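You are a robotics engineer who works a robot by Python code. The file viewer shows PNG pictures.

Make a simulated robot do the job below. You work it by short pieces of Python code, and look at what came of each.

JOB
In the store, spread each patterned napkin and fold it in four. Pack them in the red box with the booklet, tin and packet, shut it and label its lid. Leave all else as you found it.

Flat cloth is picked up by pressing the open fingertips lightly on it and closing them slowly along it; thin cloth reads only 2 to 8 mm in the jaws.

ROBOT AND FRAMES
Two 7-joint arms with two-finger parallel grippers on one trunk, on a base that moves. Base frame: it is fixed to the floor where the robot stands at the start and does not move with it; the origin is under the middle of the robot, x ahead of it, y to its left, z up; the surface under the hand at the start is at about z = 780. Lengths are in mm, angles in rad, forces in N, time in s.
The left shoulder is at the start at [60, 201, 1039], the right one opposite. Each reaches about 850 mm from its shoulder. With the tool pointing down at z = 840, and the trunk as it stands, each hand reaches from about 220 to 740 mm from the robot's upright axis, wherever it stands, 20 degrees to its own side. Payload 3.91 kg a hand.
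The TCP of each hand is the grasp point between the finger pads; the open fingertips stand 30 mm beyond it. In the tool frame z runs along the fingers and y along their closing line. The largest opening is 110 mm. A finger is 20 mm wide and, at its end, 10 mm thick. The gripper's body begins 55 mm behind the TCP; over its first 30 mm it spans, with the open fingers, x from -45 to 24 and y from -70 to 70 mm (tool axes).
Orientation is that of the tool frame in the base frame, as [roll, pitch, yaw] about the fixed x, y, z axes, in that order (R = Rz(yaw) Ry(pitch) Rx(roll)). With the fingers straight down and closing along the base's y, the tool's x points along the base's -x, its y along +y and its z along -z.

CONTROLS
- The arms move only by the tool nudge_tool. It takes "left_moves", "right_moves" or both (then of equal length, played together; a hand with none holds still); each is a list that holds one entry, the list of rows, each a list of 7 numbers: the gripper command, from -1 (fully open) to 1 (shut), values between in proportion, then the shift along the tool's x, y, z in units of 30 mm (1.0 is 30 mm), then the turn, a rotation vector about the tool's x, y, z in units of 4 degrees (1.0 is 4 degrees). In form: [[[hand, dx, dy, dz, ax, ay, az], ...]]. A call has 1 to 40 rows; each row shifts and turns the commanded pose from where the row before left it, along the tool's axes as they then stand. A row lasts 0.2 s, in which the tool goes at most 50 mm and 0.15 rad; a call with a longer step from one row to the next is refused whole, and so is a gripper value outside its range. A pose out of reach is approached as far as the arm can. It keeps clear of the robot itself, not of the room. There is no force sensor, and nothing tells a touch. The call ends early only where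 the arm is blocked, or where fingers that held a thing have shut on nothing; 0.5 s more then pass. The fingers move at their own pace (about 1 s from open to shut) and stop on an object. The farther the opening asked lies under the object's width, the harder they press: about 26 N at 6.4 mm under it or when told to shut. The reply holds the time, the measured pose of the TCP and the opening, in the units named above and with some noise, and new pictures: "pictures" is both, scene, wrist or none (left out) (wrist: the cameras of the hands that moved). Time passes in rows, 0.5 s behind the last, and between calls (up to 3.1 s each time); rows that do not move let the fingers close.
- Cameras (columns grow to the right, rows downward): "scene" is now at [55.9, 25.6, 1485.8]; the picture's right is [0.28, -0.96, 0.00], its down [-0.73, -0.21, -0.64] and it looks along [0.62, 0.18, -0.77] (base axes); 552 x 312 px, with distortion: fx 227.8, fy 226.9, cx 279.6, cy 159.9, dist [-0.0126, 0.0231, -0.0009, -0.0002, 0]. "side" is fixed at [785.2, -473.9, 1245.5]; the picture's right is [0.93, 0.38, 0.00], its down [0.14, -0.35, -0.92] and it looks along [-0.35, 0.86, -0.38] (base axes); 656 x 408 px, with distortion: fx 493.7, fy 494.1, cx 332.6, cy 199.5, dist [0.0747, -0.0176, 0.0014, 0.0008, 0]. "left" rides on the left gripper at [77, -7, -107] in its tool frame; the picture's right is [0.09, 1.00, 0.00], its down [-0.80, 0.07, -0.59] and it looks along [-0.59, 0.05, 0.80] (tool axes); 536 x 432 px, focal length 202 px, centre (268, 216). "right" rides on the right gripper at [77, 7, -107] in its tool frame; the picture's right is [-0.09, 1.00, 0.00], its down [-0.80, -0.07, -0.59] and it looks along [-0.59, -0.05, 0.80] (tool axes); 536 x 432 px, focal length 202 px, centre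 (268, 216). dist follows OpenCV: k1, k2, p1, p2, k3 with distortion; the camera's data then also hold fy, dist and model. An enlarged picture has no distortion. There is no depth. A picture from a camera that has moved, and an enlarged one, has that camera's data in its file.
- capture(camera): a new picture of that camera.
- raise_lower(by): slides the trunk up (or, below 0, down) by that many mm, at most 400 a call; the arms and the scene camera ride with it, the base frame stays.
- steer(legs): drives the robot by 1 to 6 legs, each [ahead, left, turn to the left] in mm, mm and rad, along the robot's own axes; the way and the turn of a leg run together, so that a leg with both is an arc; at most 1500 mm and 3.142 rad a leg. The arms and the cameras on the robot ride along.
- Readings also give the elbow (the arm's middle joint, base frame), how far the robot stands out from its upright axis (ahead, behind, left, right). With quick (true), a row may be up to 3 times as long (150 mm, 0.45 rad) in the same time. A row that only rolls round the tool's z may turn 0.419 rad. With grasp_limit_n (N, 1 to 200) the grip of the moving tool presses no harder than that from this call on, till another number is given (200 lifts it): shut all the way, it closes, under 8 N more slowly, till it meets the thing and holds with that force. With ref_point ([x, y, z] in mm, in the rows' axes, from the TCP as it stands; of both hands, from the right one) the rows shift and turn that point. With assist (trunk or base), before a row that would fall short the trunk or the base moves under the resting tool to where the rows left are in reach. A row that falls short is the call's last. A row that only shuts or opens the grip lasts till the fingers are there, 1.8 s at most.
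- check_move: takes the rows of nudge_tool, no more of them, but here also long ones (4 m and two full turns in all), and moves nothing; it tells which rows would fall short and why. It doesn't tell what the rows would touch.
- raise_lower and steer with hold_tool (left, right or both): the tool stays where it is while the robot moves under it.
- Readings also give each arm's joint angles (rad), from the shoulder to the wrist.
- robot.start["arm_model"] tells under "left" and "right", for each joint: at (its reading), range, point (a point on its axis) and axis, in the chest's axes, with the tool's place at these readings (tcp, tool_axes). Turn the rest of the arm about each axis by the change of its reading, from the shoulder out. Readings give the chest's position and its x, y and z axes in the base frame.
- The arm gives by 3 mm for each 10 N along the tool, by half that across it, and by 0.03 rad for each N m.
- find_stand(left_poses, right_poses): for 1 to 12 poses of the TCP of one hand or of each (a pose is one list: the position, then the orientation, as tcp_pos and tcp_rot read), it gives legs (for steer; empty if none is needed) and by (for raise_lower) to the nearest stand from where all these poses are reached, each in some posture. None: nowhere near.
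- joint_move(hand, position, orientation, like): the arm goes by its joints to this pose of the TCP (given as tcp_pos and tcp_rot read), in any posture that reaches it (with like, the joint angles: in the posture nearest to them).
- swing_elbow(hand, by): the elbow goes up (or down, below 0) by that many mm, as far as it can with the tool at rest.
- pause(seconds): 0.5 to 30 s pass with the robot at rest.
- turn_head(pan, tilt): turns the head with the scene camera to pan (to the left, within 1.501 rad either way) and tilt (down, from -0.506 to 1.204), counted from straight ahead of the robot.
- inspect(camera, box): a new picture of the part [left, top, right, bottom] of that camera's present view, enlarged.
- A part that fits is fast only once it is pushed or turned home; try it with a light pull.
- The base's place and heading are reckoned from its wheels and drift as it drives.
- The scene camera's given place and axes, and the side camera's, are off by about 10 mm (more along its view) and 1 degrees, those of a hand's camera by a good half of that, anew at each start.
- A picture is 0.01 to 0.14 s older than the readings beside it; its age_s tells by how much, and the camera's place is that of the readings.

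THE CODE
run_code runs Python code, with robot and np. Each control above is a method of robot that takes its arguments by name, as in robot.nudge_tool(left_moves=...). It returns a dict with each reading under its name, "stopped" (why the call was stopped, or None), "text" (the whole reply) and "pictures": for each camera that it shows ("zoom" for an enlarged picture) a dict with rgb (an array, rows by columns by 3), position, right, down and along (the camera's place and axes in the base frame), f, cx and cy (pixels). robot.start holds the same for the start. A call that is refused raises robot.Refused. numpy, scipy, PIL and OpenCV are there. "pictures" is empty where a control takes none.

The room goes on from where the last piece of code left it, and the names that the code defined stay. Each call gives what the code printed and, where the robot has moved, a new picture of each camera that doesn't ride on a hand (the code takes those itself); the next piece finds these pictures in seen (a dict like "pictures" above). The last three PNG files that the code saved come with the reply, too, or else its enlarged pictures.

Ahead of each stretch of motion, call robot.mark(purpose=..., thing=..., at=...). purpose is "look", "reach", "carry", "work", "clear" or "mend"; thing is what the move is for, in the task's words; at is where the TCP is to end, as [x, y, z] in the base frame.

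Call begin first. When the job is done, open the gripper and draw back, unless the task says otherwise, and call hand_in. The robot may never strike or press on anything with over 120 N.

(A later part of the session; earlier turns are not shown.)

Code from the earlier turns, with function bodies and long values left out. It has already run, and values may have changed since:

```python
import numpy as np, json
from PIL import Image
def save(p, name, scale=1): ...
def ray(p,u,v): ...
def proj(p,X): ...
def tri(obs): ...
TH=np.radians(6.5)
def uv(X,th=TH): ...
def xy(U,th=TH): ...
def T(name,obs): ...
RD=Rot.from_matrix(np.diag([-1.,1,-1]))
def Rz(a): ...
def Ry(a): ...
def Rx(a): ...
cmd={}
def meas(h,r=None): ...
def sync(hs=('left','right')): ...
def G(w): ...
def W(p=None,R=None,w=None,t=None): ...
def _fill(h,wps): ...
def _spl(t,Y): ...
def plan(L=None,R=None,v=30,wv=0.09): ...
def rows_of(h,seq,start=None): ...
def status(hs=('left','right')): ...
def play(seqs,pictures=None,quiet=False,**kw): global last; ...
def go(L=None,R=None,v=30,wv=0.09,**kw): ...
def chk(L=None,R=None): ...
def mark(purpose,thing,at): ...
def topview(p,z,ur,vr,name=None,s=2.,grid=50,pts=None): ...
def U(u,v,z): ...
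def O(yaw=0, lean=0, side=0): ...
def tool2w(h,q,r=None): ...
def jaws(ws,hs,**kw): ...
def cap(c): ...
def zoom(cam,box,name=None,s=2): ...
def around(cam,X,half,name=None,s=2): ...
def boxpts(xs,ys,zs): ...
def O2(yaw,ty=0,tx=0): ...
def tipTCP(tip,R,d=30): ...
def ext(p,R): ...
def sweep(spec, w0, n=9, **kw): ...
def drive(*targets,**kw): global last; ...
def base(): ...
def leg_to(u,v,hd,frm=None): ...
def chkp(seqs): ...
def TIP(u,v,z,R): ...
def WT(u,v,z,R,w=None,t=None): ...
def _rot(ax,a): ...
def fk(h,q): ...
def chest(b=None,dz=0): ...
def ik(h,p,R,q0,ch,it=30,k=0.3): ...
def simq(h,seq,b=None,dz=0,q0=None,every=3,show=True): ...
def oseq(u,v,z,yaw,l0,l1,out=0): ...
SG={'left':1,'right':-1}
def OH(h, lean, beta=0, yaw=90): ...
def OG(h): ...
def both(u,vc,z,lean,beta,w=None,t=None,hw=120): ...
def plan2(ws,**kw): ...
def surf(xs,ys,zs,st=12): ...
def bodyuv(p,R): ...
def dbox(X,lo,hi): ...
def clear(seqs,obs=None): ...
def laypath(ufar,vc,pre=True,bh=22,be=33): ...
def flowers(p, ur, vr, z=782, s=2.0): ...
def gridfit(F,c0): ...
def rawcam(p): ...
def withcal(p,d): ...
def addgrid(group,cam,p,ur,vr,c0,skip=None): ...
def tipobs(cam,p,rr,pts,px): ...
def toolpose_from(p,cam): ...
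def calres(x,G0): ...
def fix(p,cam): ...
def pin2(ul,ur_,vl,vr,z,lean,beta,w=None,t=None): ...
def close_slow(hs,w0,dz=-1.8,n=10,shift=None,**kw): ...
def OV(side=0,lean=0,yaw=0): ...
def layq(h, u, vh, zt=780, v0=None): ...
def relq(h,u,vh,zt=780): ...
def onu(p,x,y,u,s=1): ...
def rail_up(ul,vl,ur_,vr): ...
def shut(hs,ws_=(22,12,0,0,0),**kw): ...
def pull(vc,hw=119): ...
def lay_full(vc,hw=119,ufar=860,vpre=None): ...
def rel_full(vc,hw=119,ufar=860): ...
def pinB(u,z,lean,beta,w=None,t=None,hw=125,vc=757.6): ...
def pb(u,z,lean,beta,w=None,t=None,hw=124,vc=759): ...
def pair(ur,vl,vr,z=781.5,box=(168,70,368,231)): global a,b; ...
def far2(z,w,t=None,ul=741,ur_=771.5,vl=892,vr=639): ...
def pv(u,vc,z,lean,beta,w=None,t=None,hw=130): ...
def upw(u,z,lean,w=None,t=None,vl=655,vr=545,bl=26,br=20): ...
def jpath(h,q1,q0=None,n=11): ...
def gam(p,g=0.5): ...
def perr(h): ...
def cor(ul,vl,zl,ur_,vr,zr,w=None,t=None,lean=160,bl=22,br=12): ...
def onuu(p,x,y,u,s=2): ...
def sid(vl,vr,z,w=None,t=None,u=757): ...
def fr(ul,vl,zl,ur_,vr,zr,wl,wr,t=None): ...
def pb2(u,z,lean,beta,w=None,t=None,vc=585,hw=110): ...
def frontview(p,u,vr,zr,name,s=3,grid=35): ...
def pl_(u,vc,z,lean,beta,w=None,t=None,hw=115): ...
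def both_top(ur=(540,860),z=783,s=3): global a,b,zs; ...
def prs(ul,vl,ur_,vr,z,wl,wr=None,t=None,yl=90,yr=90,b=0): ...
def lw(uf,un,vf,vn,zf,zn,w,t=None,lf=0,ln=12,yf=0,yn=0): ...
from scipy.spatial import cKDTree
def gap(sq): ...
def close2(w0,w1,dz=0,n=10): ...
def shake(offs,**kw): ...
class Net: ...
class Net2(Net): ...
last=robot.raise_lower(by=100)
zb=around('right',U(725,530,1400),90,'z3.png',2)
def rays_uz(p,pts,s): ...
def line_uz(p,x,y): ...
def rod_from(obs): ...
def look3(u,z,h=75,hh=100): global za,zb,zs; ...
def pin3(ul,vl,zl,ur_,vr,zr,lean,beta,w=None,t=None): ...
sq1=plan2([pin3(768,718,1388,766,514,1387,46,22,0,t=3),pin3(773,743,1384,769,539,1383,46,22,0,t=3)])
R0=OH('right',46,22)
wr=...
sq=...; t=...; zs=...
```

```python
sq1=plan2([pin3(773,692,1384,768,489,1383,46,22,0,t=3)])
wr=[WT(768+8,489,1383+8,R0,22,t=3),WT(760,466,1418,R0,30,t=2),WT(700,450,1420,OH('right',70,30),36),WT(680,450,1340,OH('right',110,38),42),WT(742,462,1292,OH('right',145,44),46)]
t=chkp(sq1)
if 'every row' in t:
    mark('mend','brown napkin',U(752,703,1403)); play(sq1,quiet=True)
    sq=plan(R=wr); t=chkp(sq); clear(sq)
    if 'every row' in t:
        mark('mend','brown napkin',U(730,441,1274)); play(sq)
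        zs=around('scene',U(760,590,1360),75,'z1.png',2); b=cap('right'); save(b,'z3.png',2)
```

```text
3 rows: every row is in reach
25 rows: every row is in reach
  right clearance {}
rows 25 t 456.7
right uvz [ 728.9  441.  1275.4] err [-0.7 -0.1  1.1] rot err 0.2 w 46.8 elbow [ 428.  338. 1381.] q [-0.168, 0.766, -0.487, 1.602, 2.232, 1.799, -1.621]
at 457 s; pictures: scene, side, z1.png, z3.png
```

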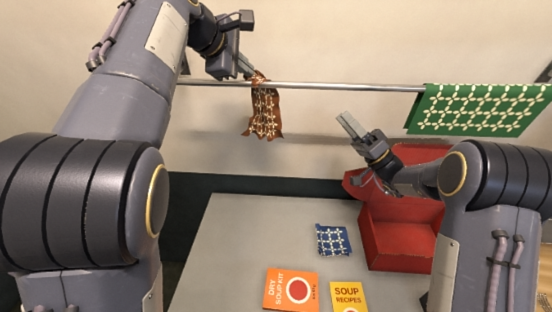

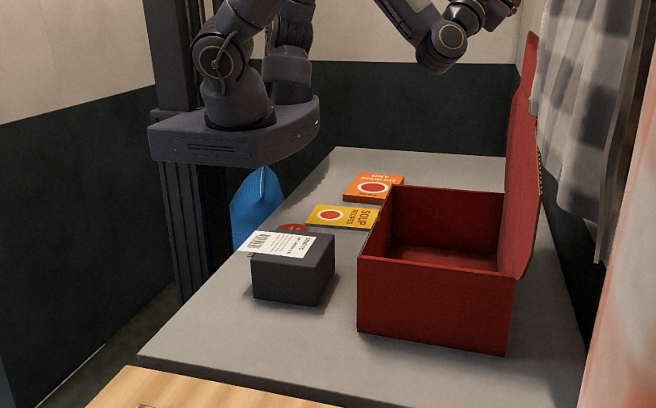

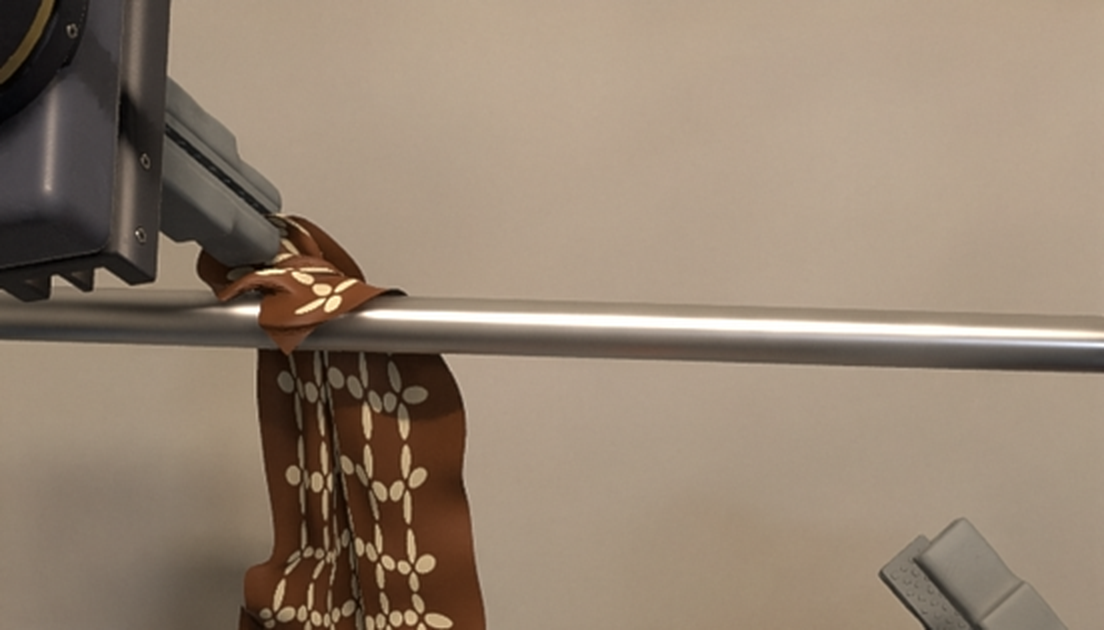

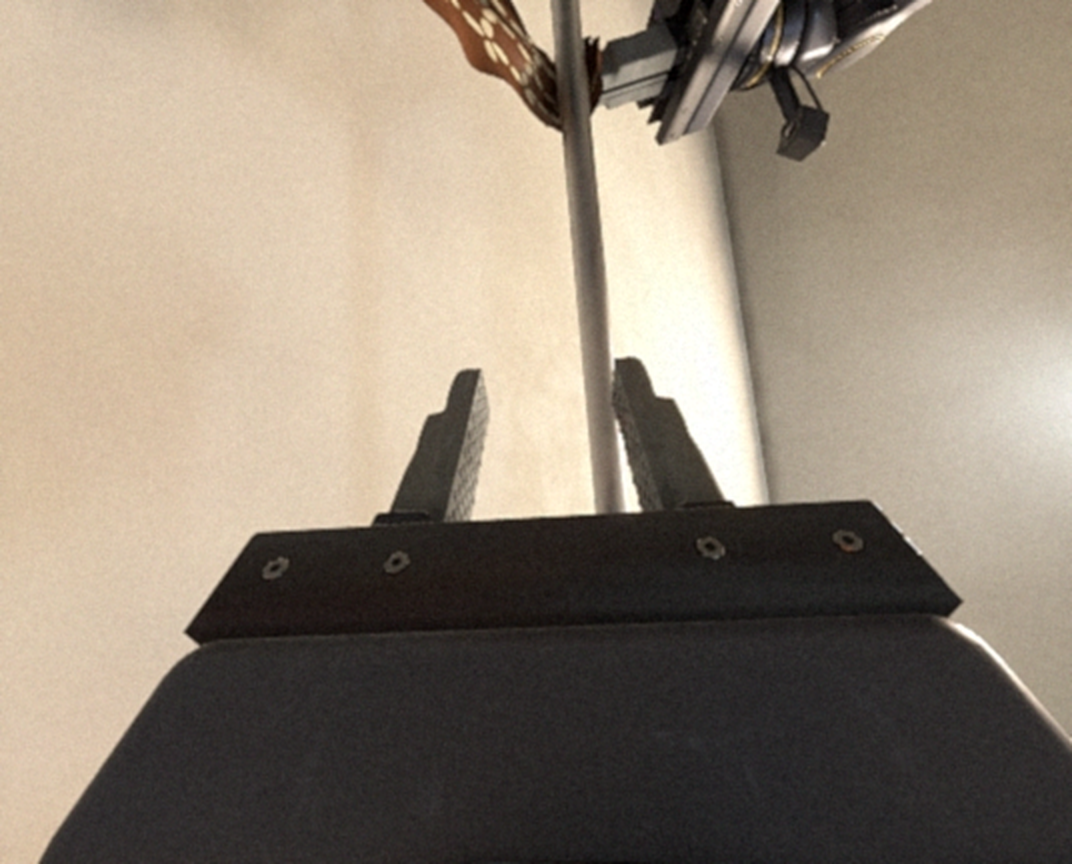

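```python
wl=[WT(748,682,1394,OH('left',54,16,112),0),WT(712,668,1362,OH('left',68,9,148),0,t=6),WT(722,660,1305,OH('left',78,4,170),0,t=5),WT(736,660,1272,OH('left',80,4,175),0,t=4)]
sq=plan(L=wl); t=chkp(sq); clear(sq); simq('left',sq['left'],dz=0,every=4)
print([round(cKDTree(bodyuv(l[0],l[1])).query(bodyuv(*cmd['right']))[0].min()) for l in sq['left']])
```

```text
21 rows: every row is in reach
  left clearance {}
  left 0 [2.3, -1.1, 0.94, 1.0, 1.81, 1.64, 1.1] err 0 margin -0.05 elbow [ 400.  628. 1360.]
  left 4 [2.2, -1.27, 0.69, 1.25, 1.93, 1.64, 1.44] err 0 margin 0.05 elbow [ 389.  575. 1322.]
  left 8 [1.99, -1.34, 0.76, 1.53, 1.86, 1.43, 1.63] err 0 margin 0.13 elbow [ 334.  531. 1314.]
  left 12 [1.9, -1.49, 0.79, 1.74, 1.95, 1.25, 1.88] err 0 margin -0.02 elbow [ 308.  497. 1274.]
  left 16 [1.95, -1.75, 0.78, 1.9, 2.19, 1.18, 2.15] err 0 margin -0.29 elbow [ 321.  475. 1187.]
  left 20 [2.03, -1.9, 0.77, 1.94, 2.35, 1.19, 2.26] err 0 margin -0.43 elbow [ 341.  479. 1135.]
[300, 297, 287, 278, 271, 264, 256, 249, 242, 234, 227, 220, 212, 203, 193, 186, 182, 179, 173, 169, 168]
at 457 s; pictures: scene, side
```

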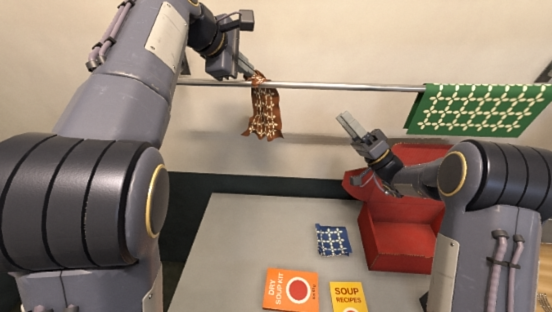

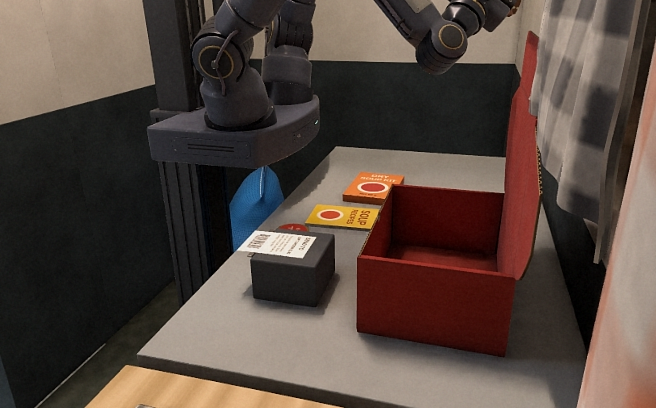

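```python
mark('mend','brown napkin',U(707,662,1277)); play(sq)
zs=around('scene',U(760,640,1300),85,'z1.png',2); a=cap('left'); b=cap('right'); Image.fromarray(np.hstack([a['rgb'],b['rgb']]).astype(np.uint8)).resize((1608,648),Image.LANCZOS).save('z3.png')
```

```text
rows 21 t 462.0
left uvz [ 707.9  661.6 1278.3] err [ 1.4 -0.5  1.1] rot err 0.5 w 2.2 elbow [ 248.  760. 1472.] q [1.902, -0.454, 2.201, 1.934, 0.66, -0.414, 2.522]
at 463 s; pictures: scene, side, z1.png, z3.png
```

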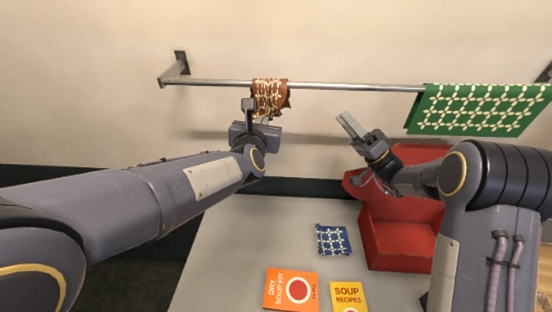

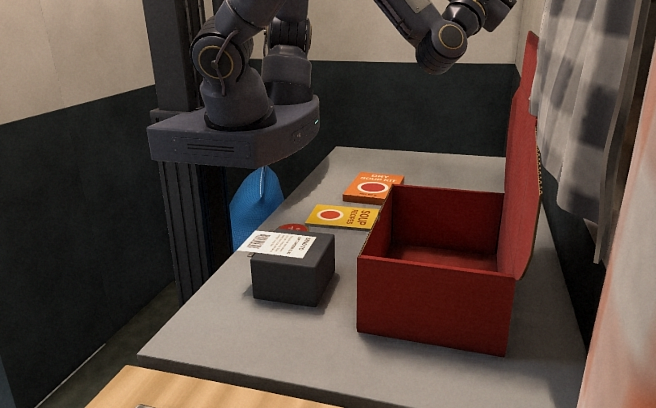

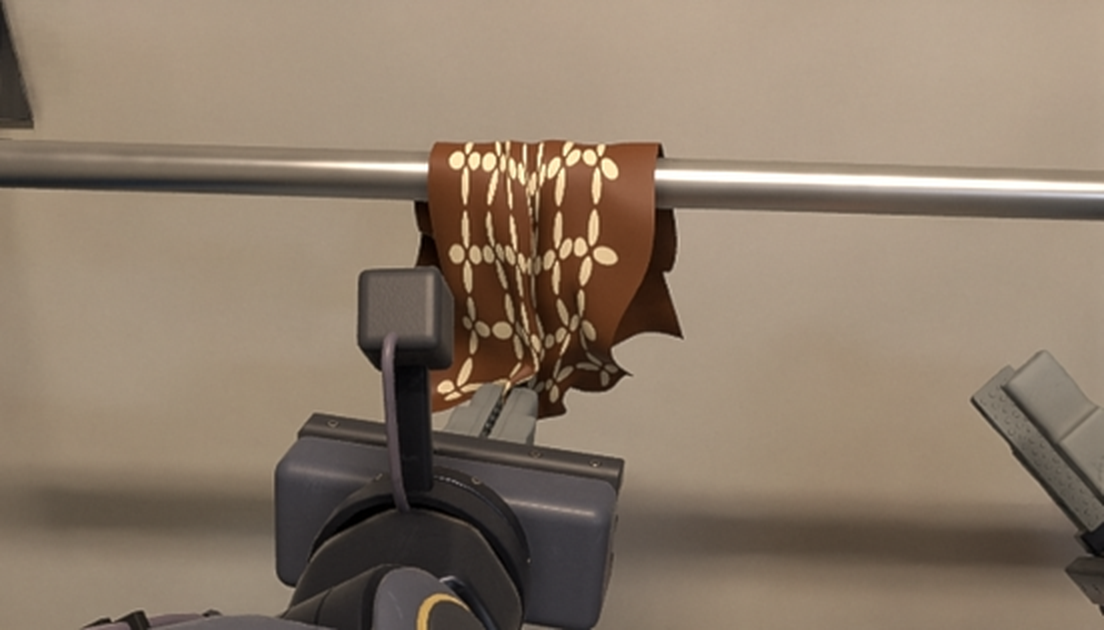

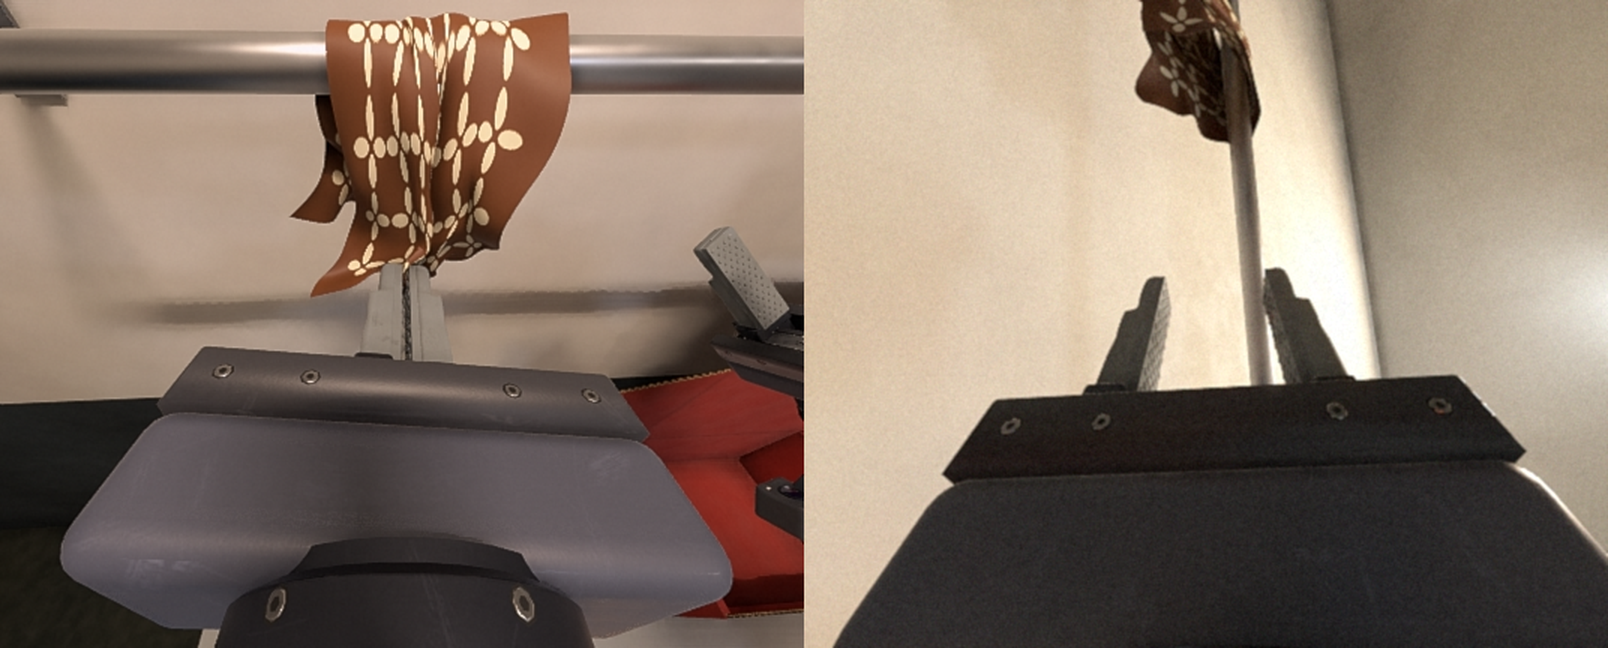

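```python
Rl=OH('left',80,4,175)
wl=[WT(736,660,1272,Rl,26,t=3),WT(690,664,1276,Rl,30,t=2),WT(660,720,1262,OH('left',105,22,135),40),WT(735,775,1240,OH('left',145,44),46)]
sq=plan(L=wl); t=chkp(sq); clear(sq)
for q0 in ([0.6,0.8,0.6,1.6,-2.2,1.8,1.6],[0.3,0.8,0.5,1.6,0.9,-1.8,-1.5]):
    q,e,pts=ik('left',*sq['left'][-1][:2],q0,chest()); print(q.round(2),e,pts[1].round())
```

```text
31 rows: left hand would fall short: row 21, 22, 23, 24, 25, 26, 27, 28, 29, 30 (row 21: joint 1, 7 at its end (1 is at the shoulder); short by 10.0 mm and 0.105 rad; another posture of the arm reaches the last pose; with assist the robot looks for a place from which the rows are in reach)
  left clearance {}
[ 0.9  1.1  1.   1.6 -1.9 -1.1  1.4] 3.2561158711216646e-13 [ 374. 1069. 1204.]
[ 1.1  1.3  1.4  1.6  0.9  0.8 -1.6] 1.8198773652309366e-13 [ 362. 1082. 1113.]
at 463 s; pictures: scene, side
```

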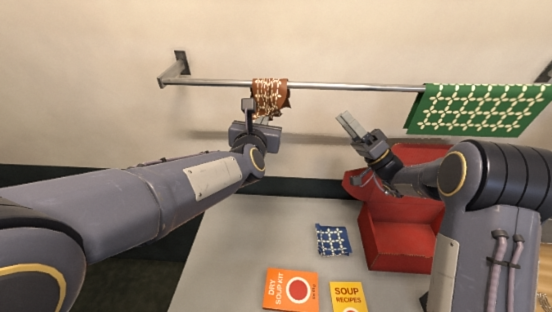

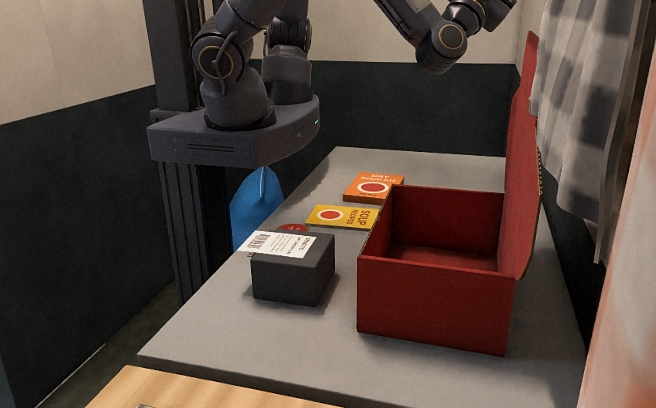

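```python
qa=np.array(last['left_joint angles'])
Ra=OH('left',84,10,160); pa=TIP(600,690,1265,Ra)
qa2,e,pts=ik('left',pa,Ra,qa,chest(),k=0); print(qa2.round(2),e,pts[1].round())
Rb=OH('left',120,36); pb=TIP(600,770,1215,Rb)
for q0 in ([0.4,0.7,0.6,1.9,0.9,-1.5,1.6],[0.4,0.7,0.6,1.9,-2.2,1.5,-1.5]):
    qb,e,pts=ik('left',pb,Rb,q0,chest(),k=0); print(qb.round(2),e,pts[1].round())
    c,A=chest()
    for f in np.linspace(0,1,7):
        x,Rm,axs,pts=fk('left',qa2+(qb-qa2)*f); print('   tip',uv(c+A@(x+Rm[:,2]*30)).round(),'elbow',uv(c+A@pts[3]).round())
```

```text
[ 1.4  0.2  2.1  2.4  0.8 -0.8  1.8] 1.3406493525361332e-13 [ 209.  958. 1430.]
[ 0.3  0.4 -0.2  2.3 -1.2 -1.7  1.4] 4.3754665507380685e-13 [ 334.  929. 1414.]
   tip [ 600.  690. 1265.] elbow [ 209.  958. 1430.]
   tip [ 633.  746. 1282.] elbow [ 225.  966. 1424.]
   tip [ 652.  786. 1289.] elbow [ 244.  970. 1419.]
   tip [ 659.  805. 1286.] elbow [ 267.  969. 1415.]
   tip [ 654.  803. 1271.] elbow [ 290.  962. 1413.]
   tip [ 634.  788. 1246.] elbow [ 313.  949. 1413.]
   tip [ 600.  770. 1215.] elbow [ 334.  929. 1414.]
[ 0.2  0.4 -0.3  2.3 -4.3  1.7 -1.7] 2.0097183471152322e-13 [ 337.  923. 1416.]
   tip [ 600.  690. 1265.] elbow [ 209.  958. 1430.]
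   tip [ 583.  618. 1227.] elbow [ 225.  966. 1424.]
   tip [ 556.  655. 1098.] elbow [ 246.  970. 1419.]
   tip [ 577.  801. 1013.] elbow [ 269.  968. 1416.]
   tip [ 641.  921. 1060.] elbow [ 293.  960. 1414.]
   tip [ 677.  891. 1167.] elbow [ 316.  945. 1414.]
   tip [ 600.  770. 1215.] elbow [ 337.  923. 1416.]
at 463 s; pictures: none, as the robot has not moved
```

```python
cands={}
for name,(u1,v1,z1,u2,v2,z2) in {'a':(590,690,1265,600,770,1215),'b':(560,700,1280,590,780,1230),'c':(600,720,1230,640,790,1190),'d':(540,720,1240,580,800,1200)}.items():
    wl=[WT(736,660,1272,Rl,26,t=3),WT(690,664,1276,Rl,30,t=2),WT(u1,v1,z1,OH('left',86,12,155),36),WT(u2,v2,z2,OH('left',115,34,105),42),WT(735,775,1240,OH('left',145,44),46)]
    sq=plan(L=wl); print(name,end=' '); chkp(sq); cands[name]=sq
```

```text
a 32 rows: every row is in reach
b 32 rows: every row is in reach
c 32 rows: every row is in reach
d 33 rows: left hand would fall short: row 13, 14, 15, 16, 17, 18, 19, 20, 21, 22 (row 13: joint 4 at its end (1 is at the shoulder); short by 11.0 mm and 0.087 rad; another posture of the arm reaches the last pose; with assist the robot looks for a place from which the rows are in reach)
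at 463 s; pictures: scene, side
```

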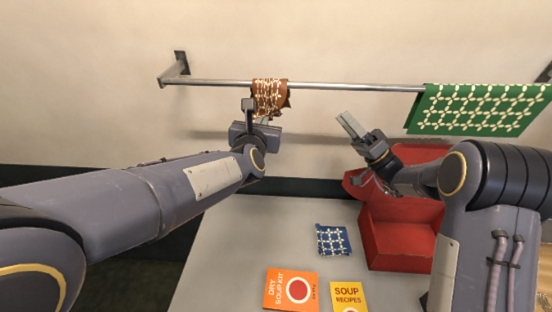

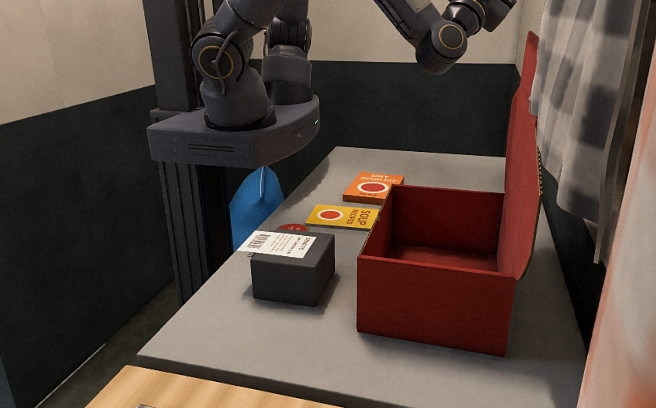

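```python
mark('mend','brown napkin',U(722,796,1222)); play(cands['a'])
zs=around('scene',U(760,640,1300),60,'z1.png',2); a=cap('left'); b=cap('right'); Image.fromarray(np.hstack([a['rgb'],b['rgb']]).astype(np.uint8)).resize((1608,648),Image.LANCZOS).save('z3.png')
```

```text
rows 32 t 470.6
left uvz [ 724.3  794.4 1223. ] err [ 1.7 -1.4  0.7] rot err 0.4 w 44.2 elbow [ 377. 1064. 1220.] q [0.922, 1.038, 0.956, 1.557, -1.808, -1.15, 1.386]
at 471 s; pictures: scene, side, z1.png, z3.png
```

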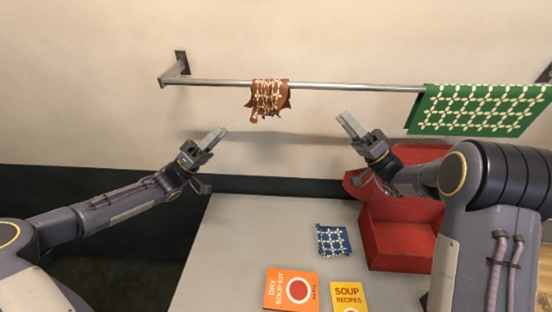

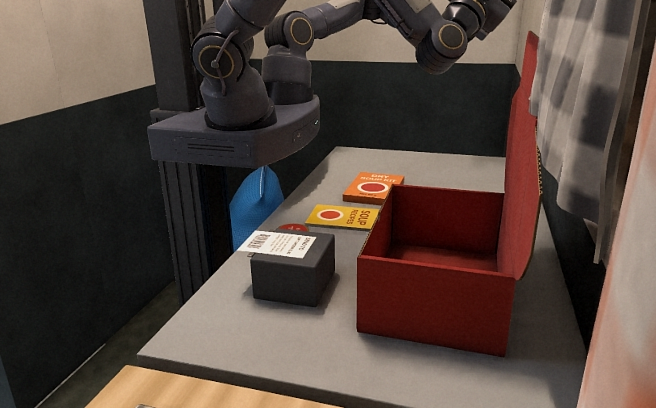

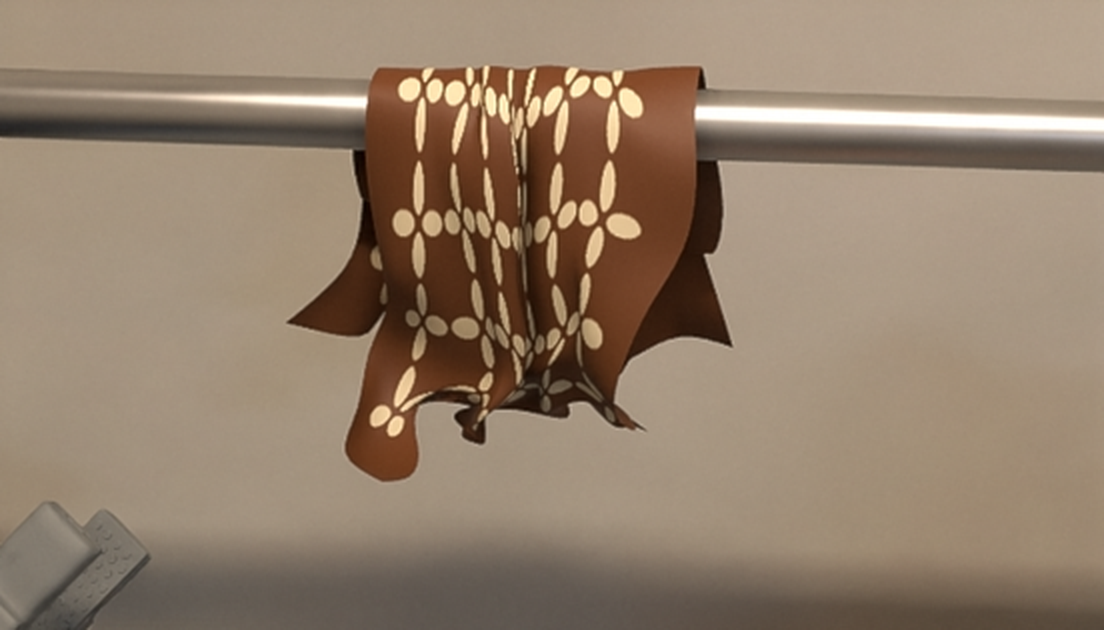

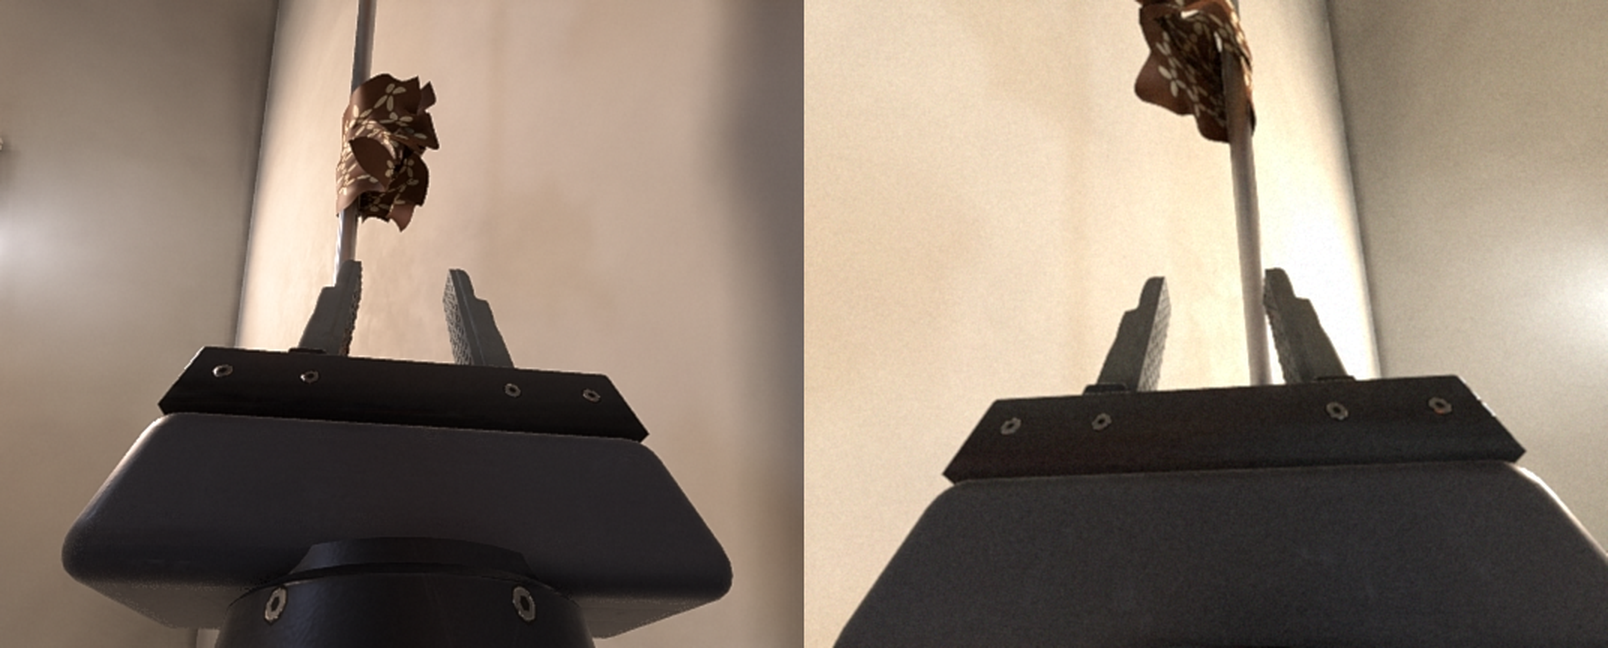

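```python
za=around('left',U(760,660,1290),70,'z2.png',2); zb=around('right',U(760,630,1290),70,'z3.png',2)
for n,q,u in [('backL',(288,322),772),('backR',(732,346),772),('frontL',(385,480),745),('frontR',(645,430),750),('topL',(368,120),747),('topR',(695,130),747),('c2 edgeL',(380,335),747),('c2 edgeR',(640,335),747),('c1r7',(396,413),747)]:
    print(n,onuu(zs,q[0],q[1],u))
```

```text
backL [ 772.   718.4 1291. ]
backR [ 772.   588.9 1286.9]
frontL [ 745.   689.  1255.2]
frontR [ 750.   613.2 1271.3]
topL [ 747.   685.9 1363.1]
topR [ 747.   601.1 1362.4]
c2 edgeL [ 747.   687.4 1301.3]
c2 edgeR [ 747.   614.8 1303.3]
c1r7 [ 747.   684.6 1276.5]
at 471 s; pictures: z2.png, z3.png
```

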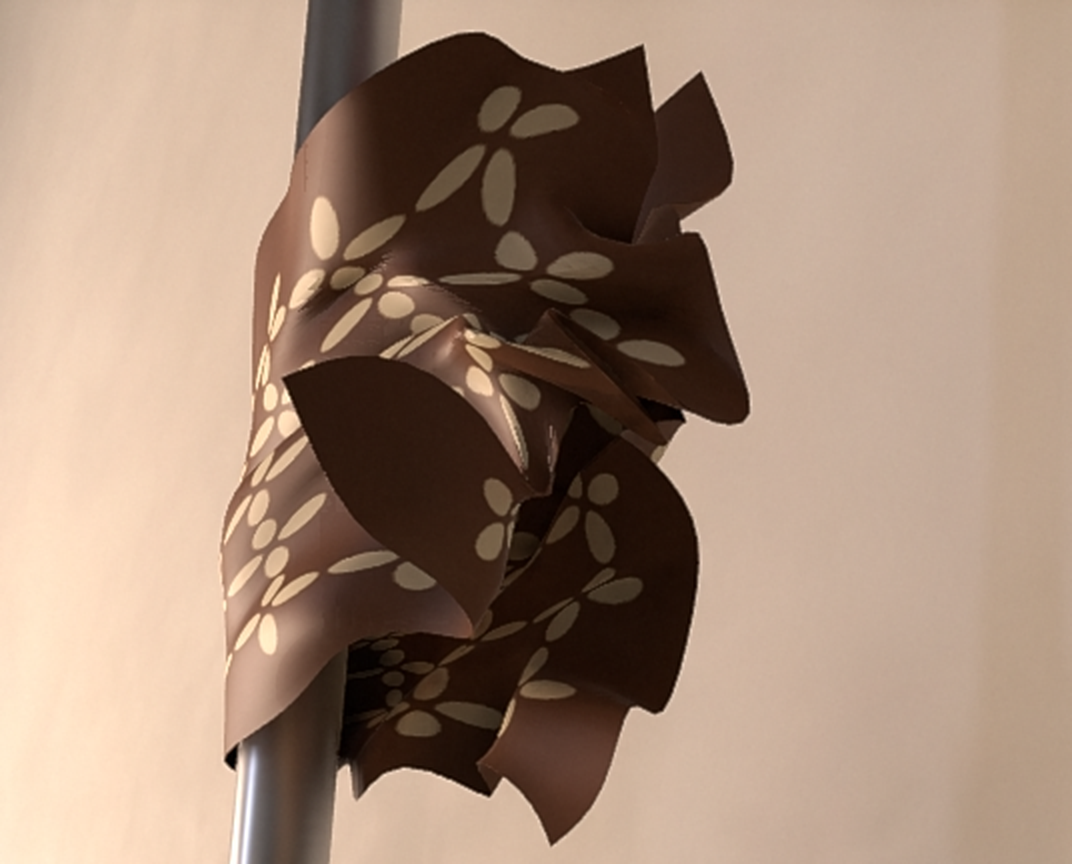

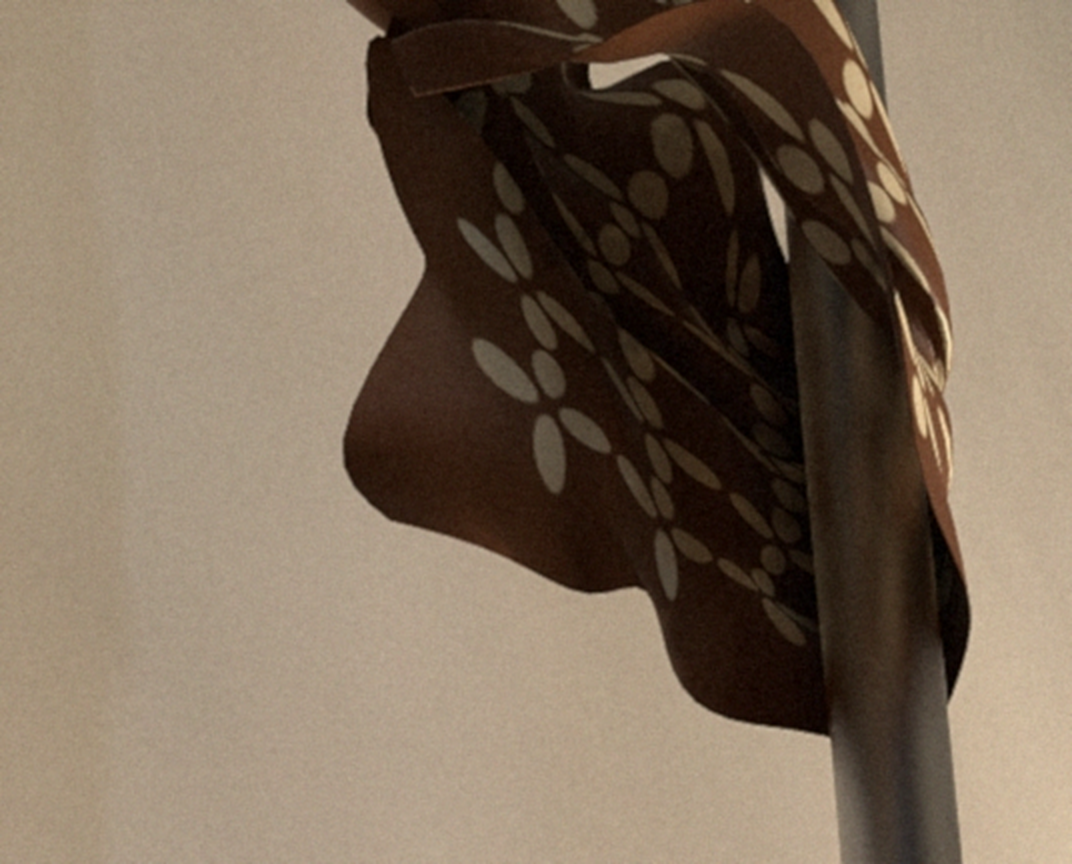

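```python
def tr(n,*obs):
    X,e=tri([(p,x,y,2) for p,x,y in obs]); print(n,uv(X),e); return uv(X)
tr('backL corner',(zs,288,322),(za,552,845)); tr('backR corner',(zs,732,346),(za,701,72)); tr('frontR corner',(zs,645,430),(za,643,46),(zb,414,96))
tr('front r7c1',(zs,396,413),(za,515,515)); tr('front r7c2',(zs,421,320),(za,400,560)); tr('front r7c3',(zs,420,223),(za,265,610))
tr('front r1c2',(zs,581,325),(za,338,262)); tr('front r1c1',(zs,605,400),(za,503,138)); tr('frontL tip',(zs,385,480),(za,284,378))
tr('backR notch',(zs,707,253),(zb,650,590)); tr('backR corner b',(zs,732,346),(zb,392,520)); tr('backL notch',(zs,360,240),(za,490,797)); tr('back r7c7',(zs,376,275),(za,517,690))
```

```text
backL corner [ 770.2  718.5 1292.3] [0.6, 0.6]
backR corner [ 780.3  588.9 1282.5] [0.2, 0.2]
frontR corner [ 756.8  613.4 1267.3] [0.1, 0.2, 0.2]
front r7c1 [ 747.6  684.7 1276.2] [0.0, 0.0]
front r7c2 [ 747.8  676.3 1306.2] [0.7, 0.7]
front r7c3 [ 741.5  673.7 1337.8] [0.4, 0.4]
front r1c2 [ 735.6  630.6 1312.2] [0.2, 0.2]
front r1c1 [ 745.1  624.3 1283.5] [0.2, 0.2]
frontL tip [ 712.5  683.5 1276.2] [0.3, 0.3]
backR notch [ 769.3  596.8 1317.4] [0.4, 0.4]
backR corner b [ 780.1  588.8 1282.3] [0.1, 0.1]
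backL notch [ 775.5  698.3 1316.9] [2.9, 2.9]
back r7c7 [ 770.9  690.1 1306.4] [1.4, 1.4]
at 471 s; pictures: none, as the robot has not moved
```

```python
print(onuu(a,275/1.5,5/1.5,912,1),onuu(a,240/1.5,330/1.5,912,1),onuu(b,(1327-804)/1.5,5/1.5,912,1),onuu(b,(1376-804)/1.5,360/1.5,912,1))
def OQ(h,psi=30,lean=178,beta=50): return Rz(np.degrees(TH)+SG[h]*psi)*Ry(-lean)*Rx(-SG[h]*beta)*Rz(SG[h]*90)*RD
def q2(ul,vl,zl,ur_,vr,zr,wl,wr=None,t=None,psi=30,lean=178,beta=50):
    return {'left':WT(ul,vl,zl,OQ('left',psi,lean,beta),wl,t),'right':WT(ur_,vr,zr,OQ('right',psi,lean,beta),wl if wr is None else wr,t)}
ws=[q2(756,745,1285,756,548,1285,64,72,psi=24,lean=172),q2(760,692,1298,759,608,1293,64,74,t=6)]
sq=plan2(ws); print(gap(sq)); t=chkp(sq); clear(sq)
```

```text
[  912.  -1376.   3012.6] [ 912.   723.1 2649.7] [ 912.  2107.8 2571.5] [ 912.   401.2 2640.7]
[333. 316. 293. 269. 245. 225. 207. 188. 165. 142. 120. 104.  98.]
13 rows: every row is in reach
  left clearance {}
  right clearance {}
at 471 s; pictures: scene, side
```

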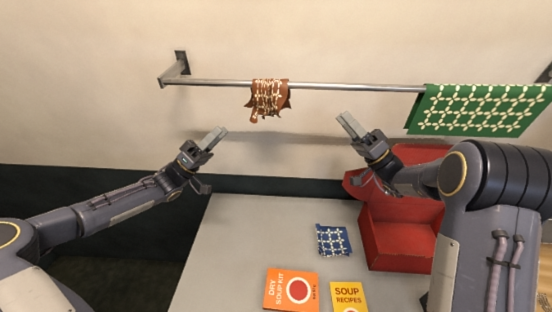

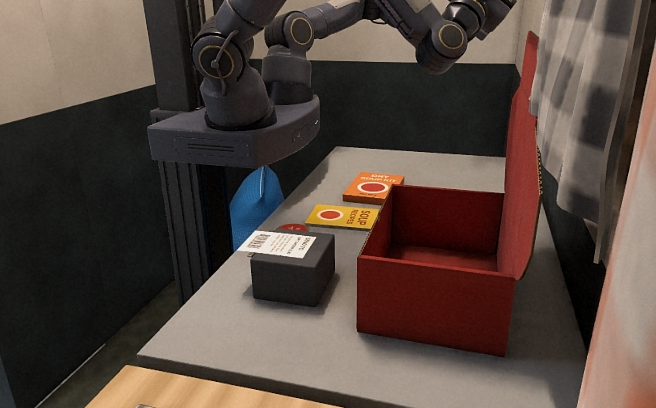

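```python
mark('mend','brown napkin',U(748,712,1279)); play(sq)
def look4(u,v,z,h=60,hh=110):
    global zs,za,zb
    zs=around('scene',U(u,v,z),h,'z1.png',2)
    za=zoom('left',[158,60,378,237]); zb=zoom('right',[158,60,378,237])
    Image.fromarray(np.hstack([za['rgb'],zb['rgb']]).astype(np.uint8)).resize((1608,648),Image.LANCZOS).save('z3.png')
look4(760,650,1300)
```

```text
rows 13 t 474.4
left uvz [ 749.4  710.4 1279.7] err [ 1.5 -1.1  1. ] rot err 0.4 w 64.4 elbow [ 422. 1033. 1208.] q [0.752, 1.112, 1.114, 1.538, -1.691, -0.939, 0.483]
right uvz [ 747.   588.6 1274.8] err [0.1 0.2 1.1] rot err 0.4 w 75.0 elbow [ 446.  405. 1366.] q [-0.375, 0.913, -0.347, 1.532, 2.452, 1.644, -2.562]
at 474 s; pictures: scene, side, z1.png, z3.png
```

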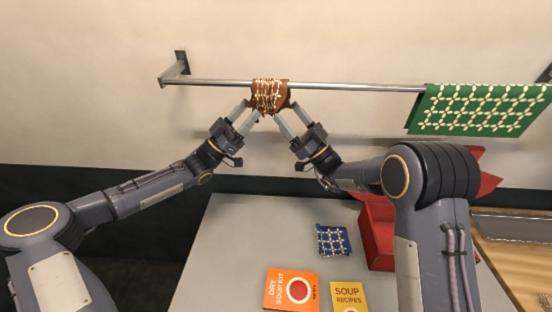

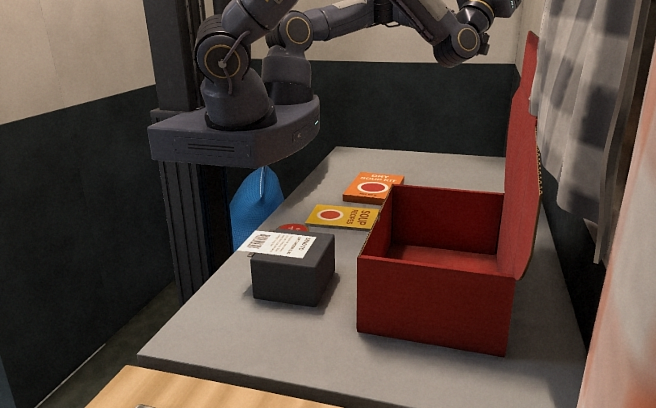

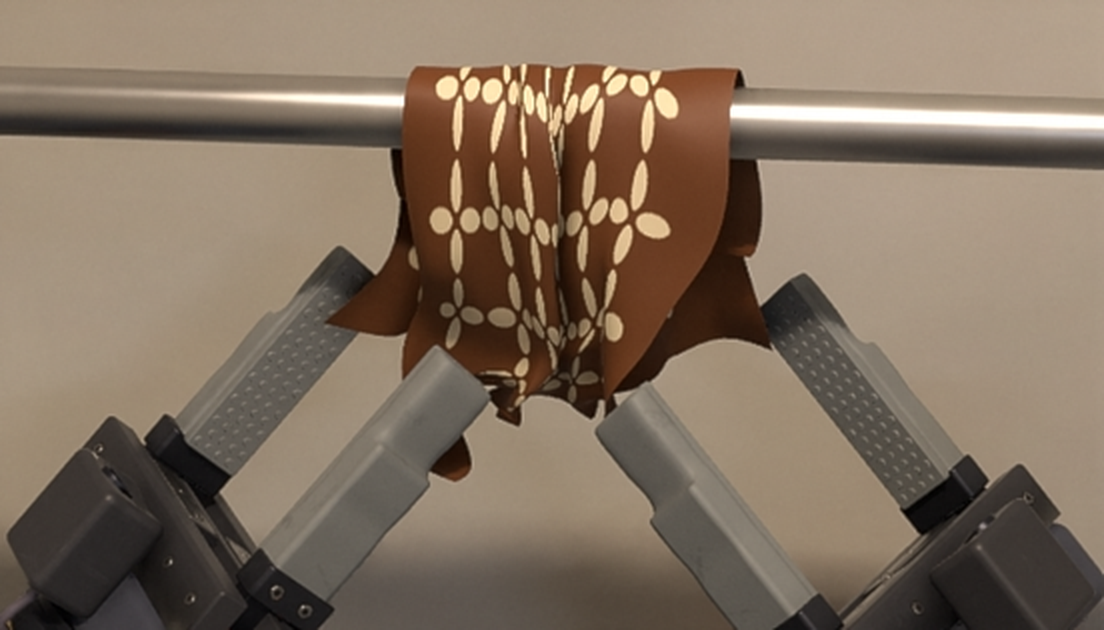

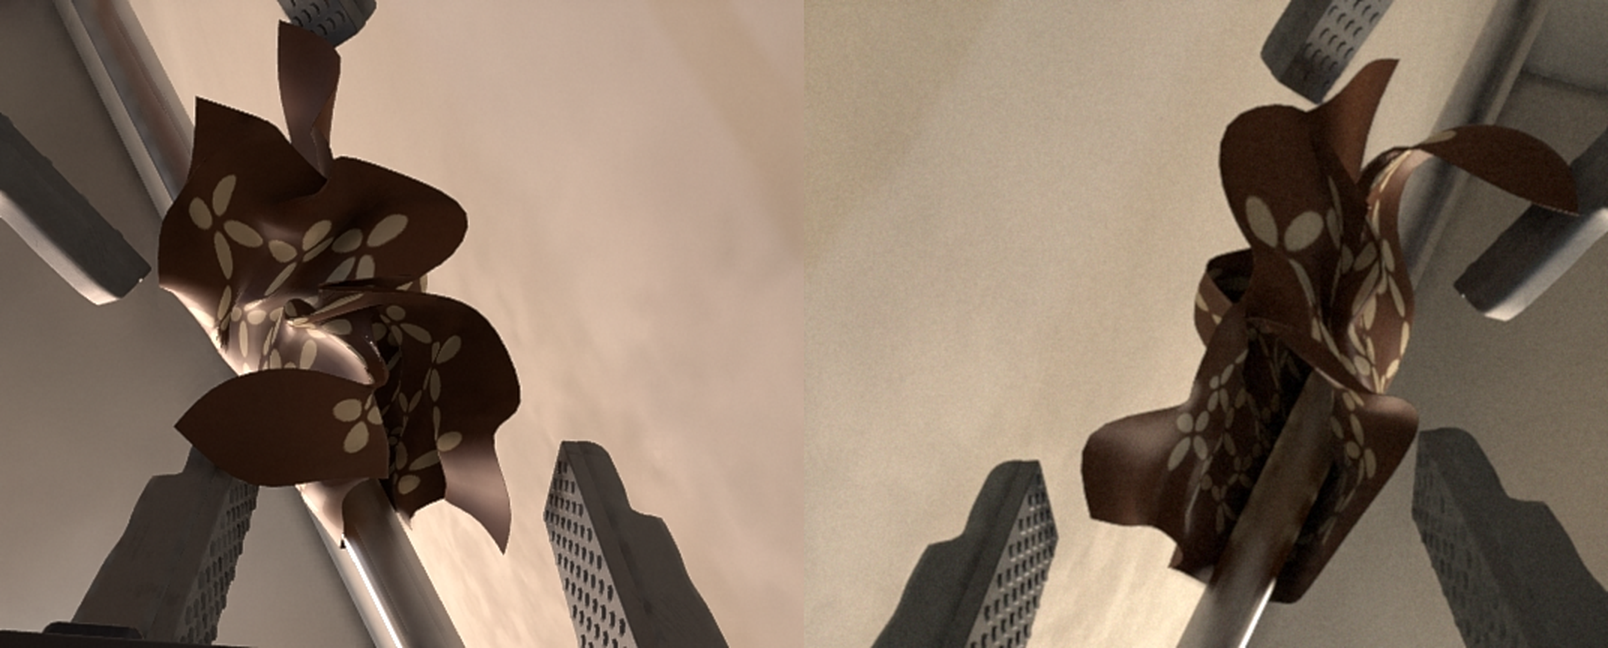

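```python
mark('mend','brown napkin',U(748,709,1280))
play(plan2([q2(760,689,1299,759,612,1295,40,46,t=3),q2(760,689,1299,759,612,1295,16,16,t=3)]),quiet=True)
play({h:[(cmd[h][0],cmd[h][1],G(0))] for h in ('left','right')})
look4(760,650,1300)
```

```text
rows 1 t 483.0
left uvz [ 749.5  707.2 1280.5] err [ 1.5 -1.4  0.8] rot err 0.5 w 2.0 elbow [ 424. 1032. 1209.] q [0.745, 1.11, 1.114, 1.538, -1.686, -0.934, 0.478]
right uvz [ 746.5  592.9 1276.4] err [-0.4  0.5  0.7] rot err 0.6 w 1.7 elbow [ 445.  406. 1367.] q [-0.382, 0.911, -0.342, 1.532, 2.456, 1.634, -2.566]
at 483 s; pictures: scene, side, z1.png, z3.png
```

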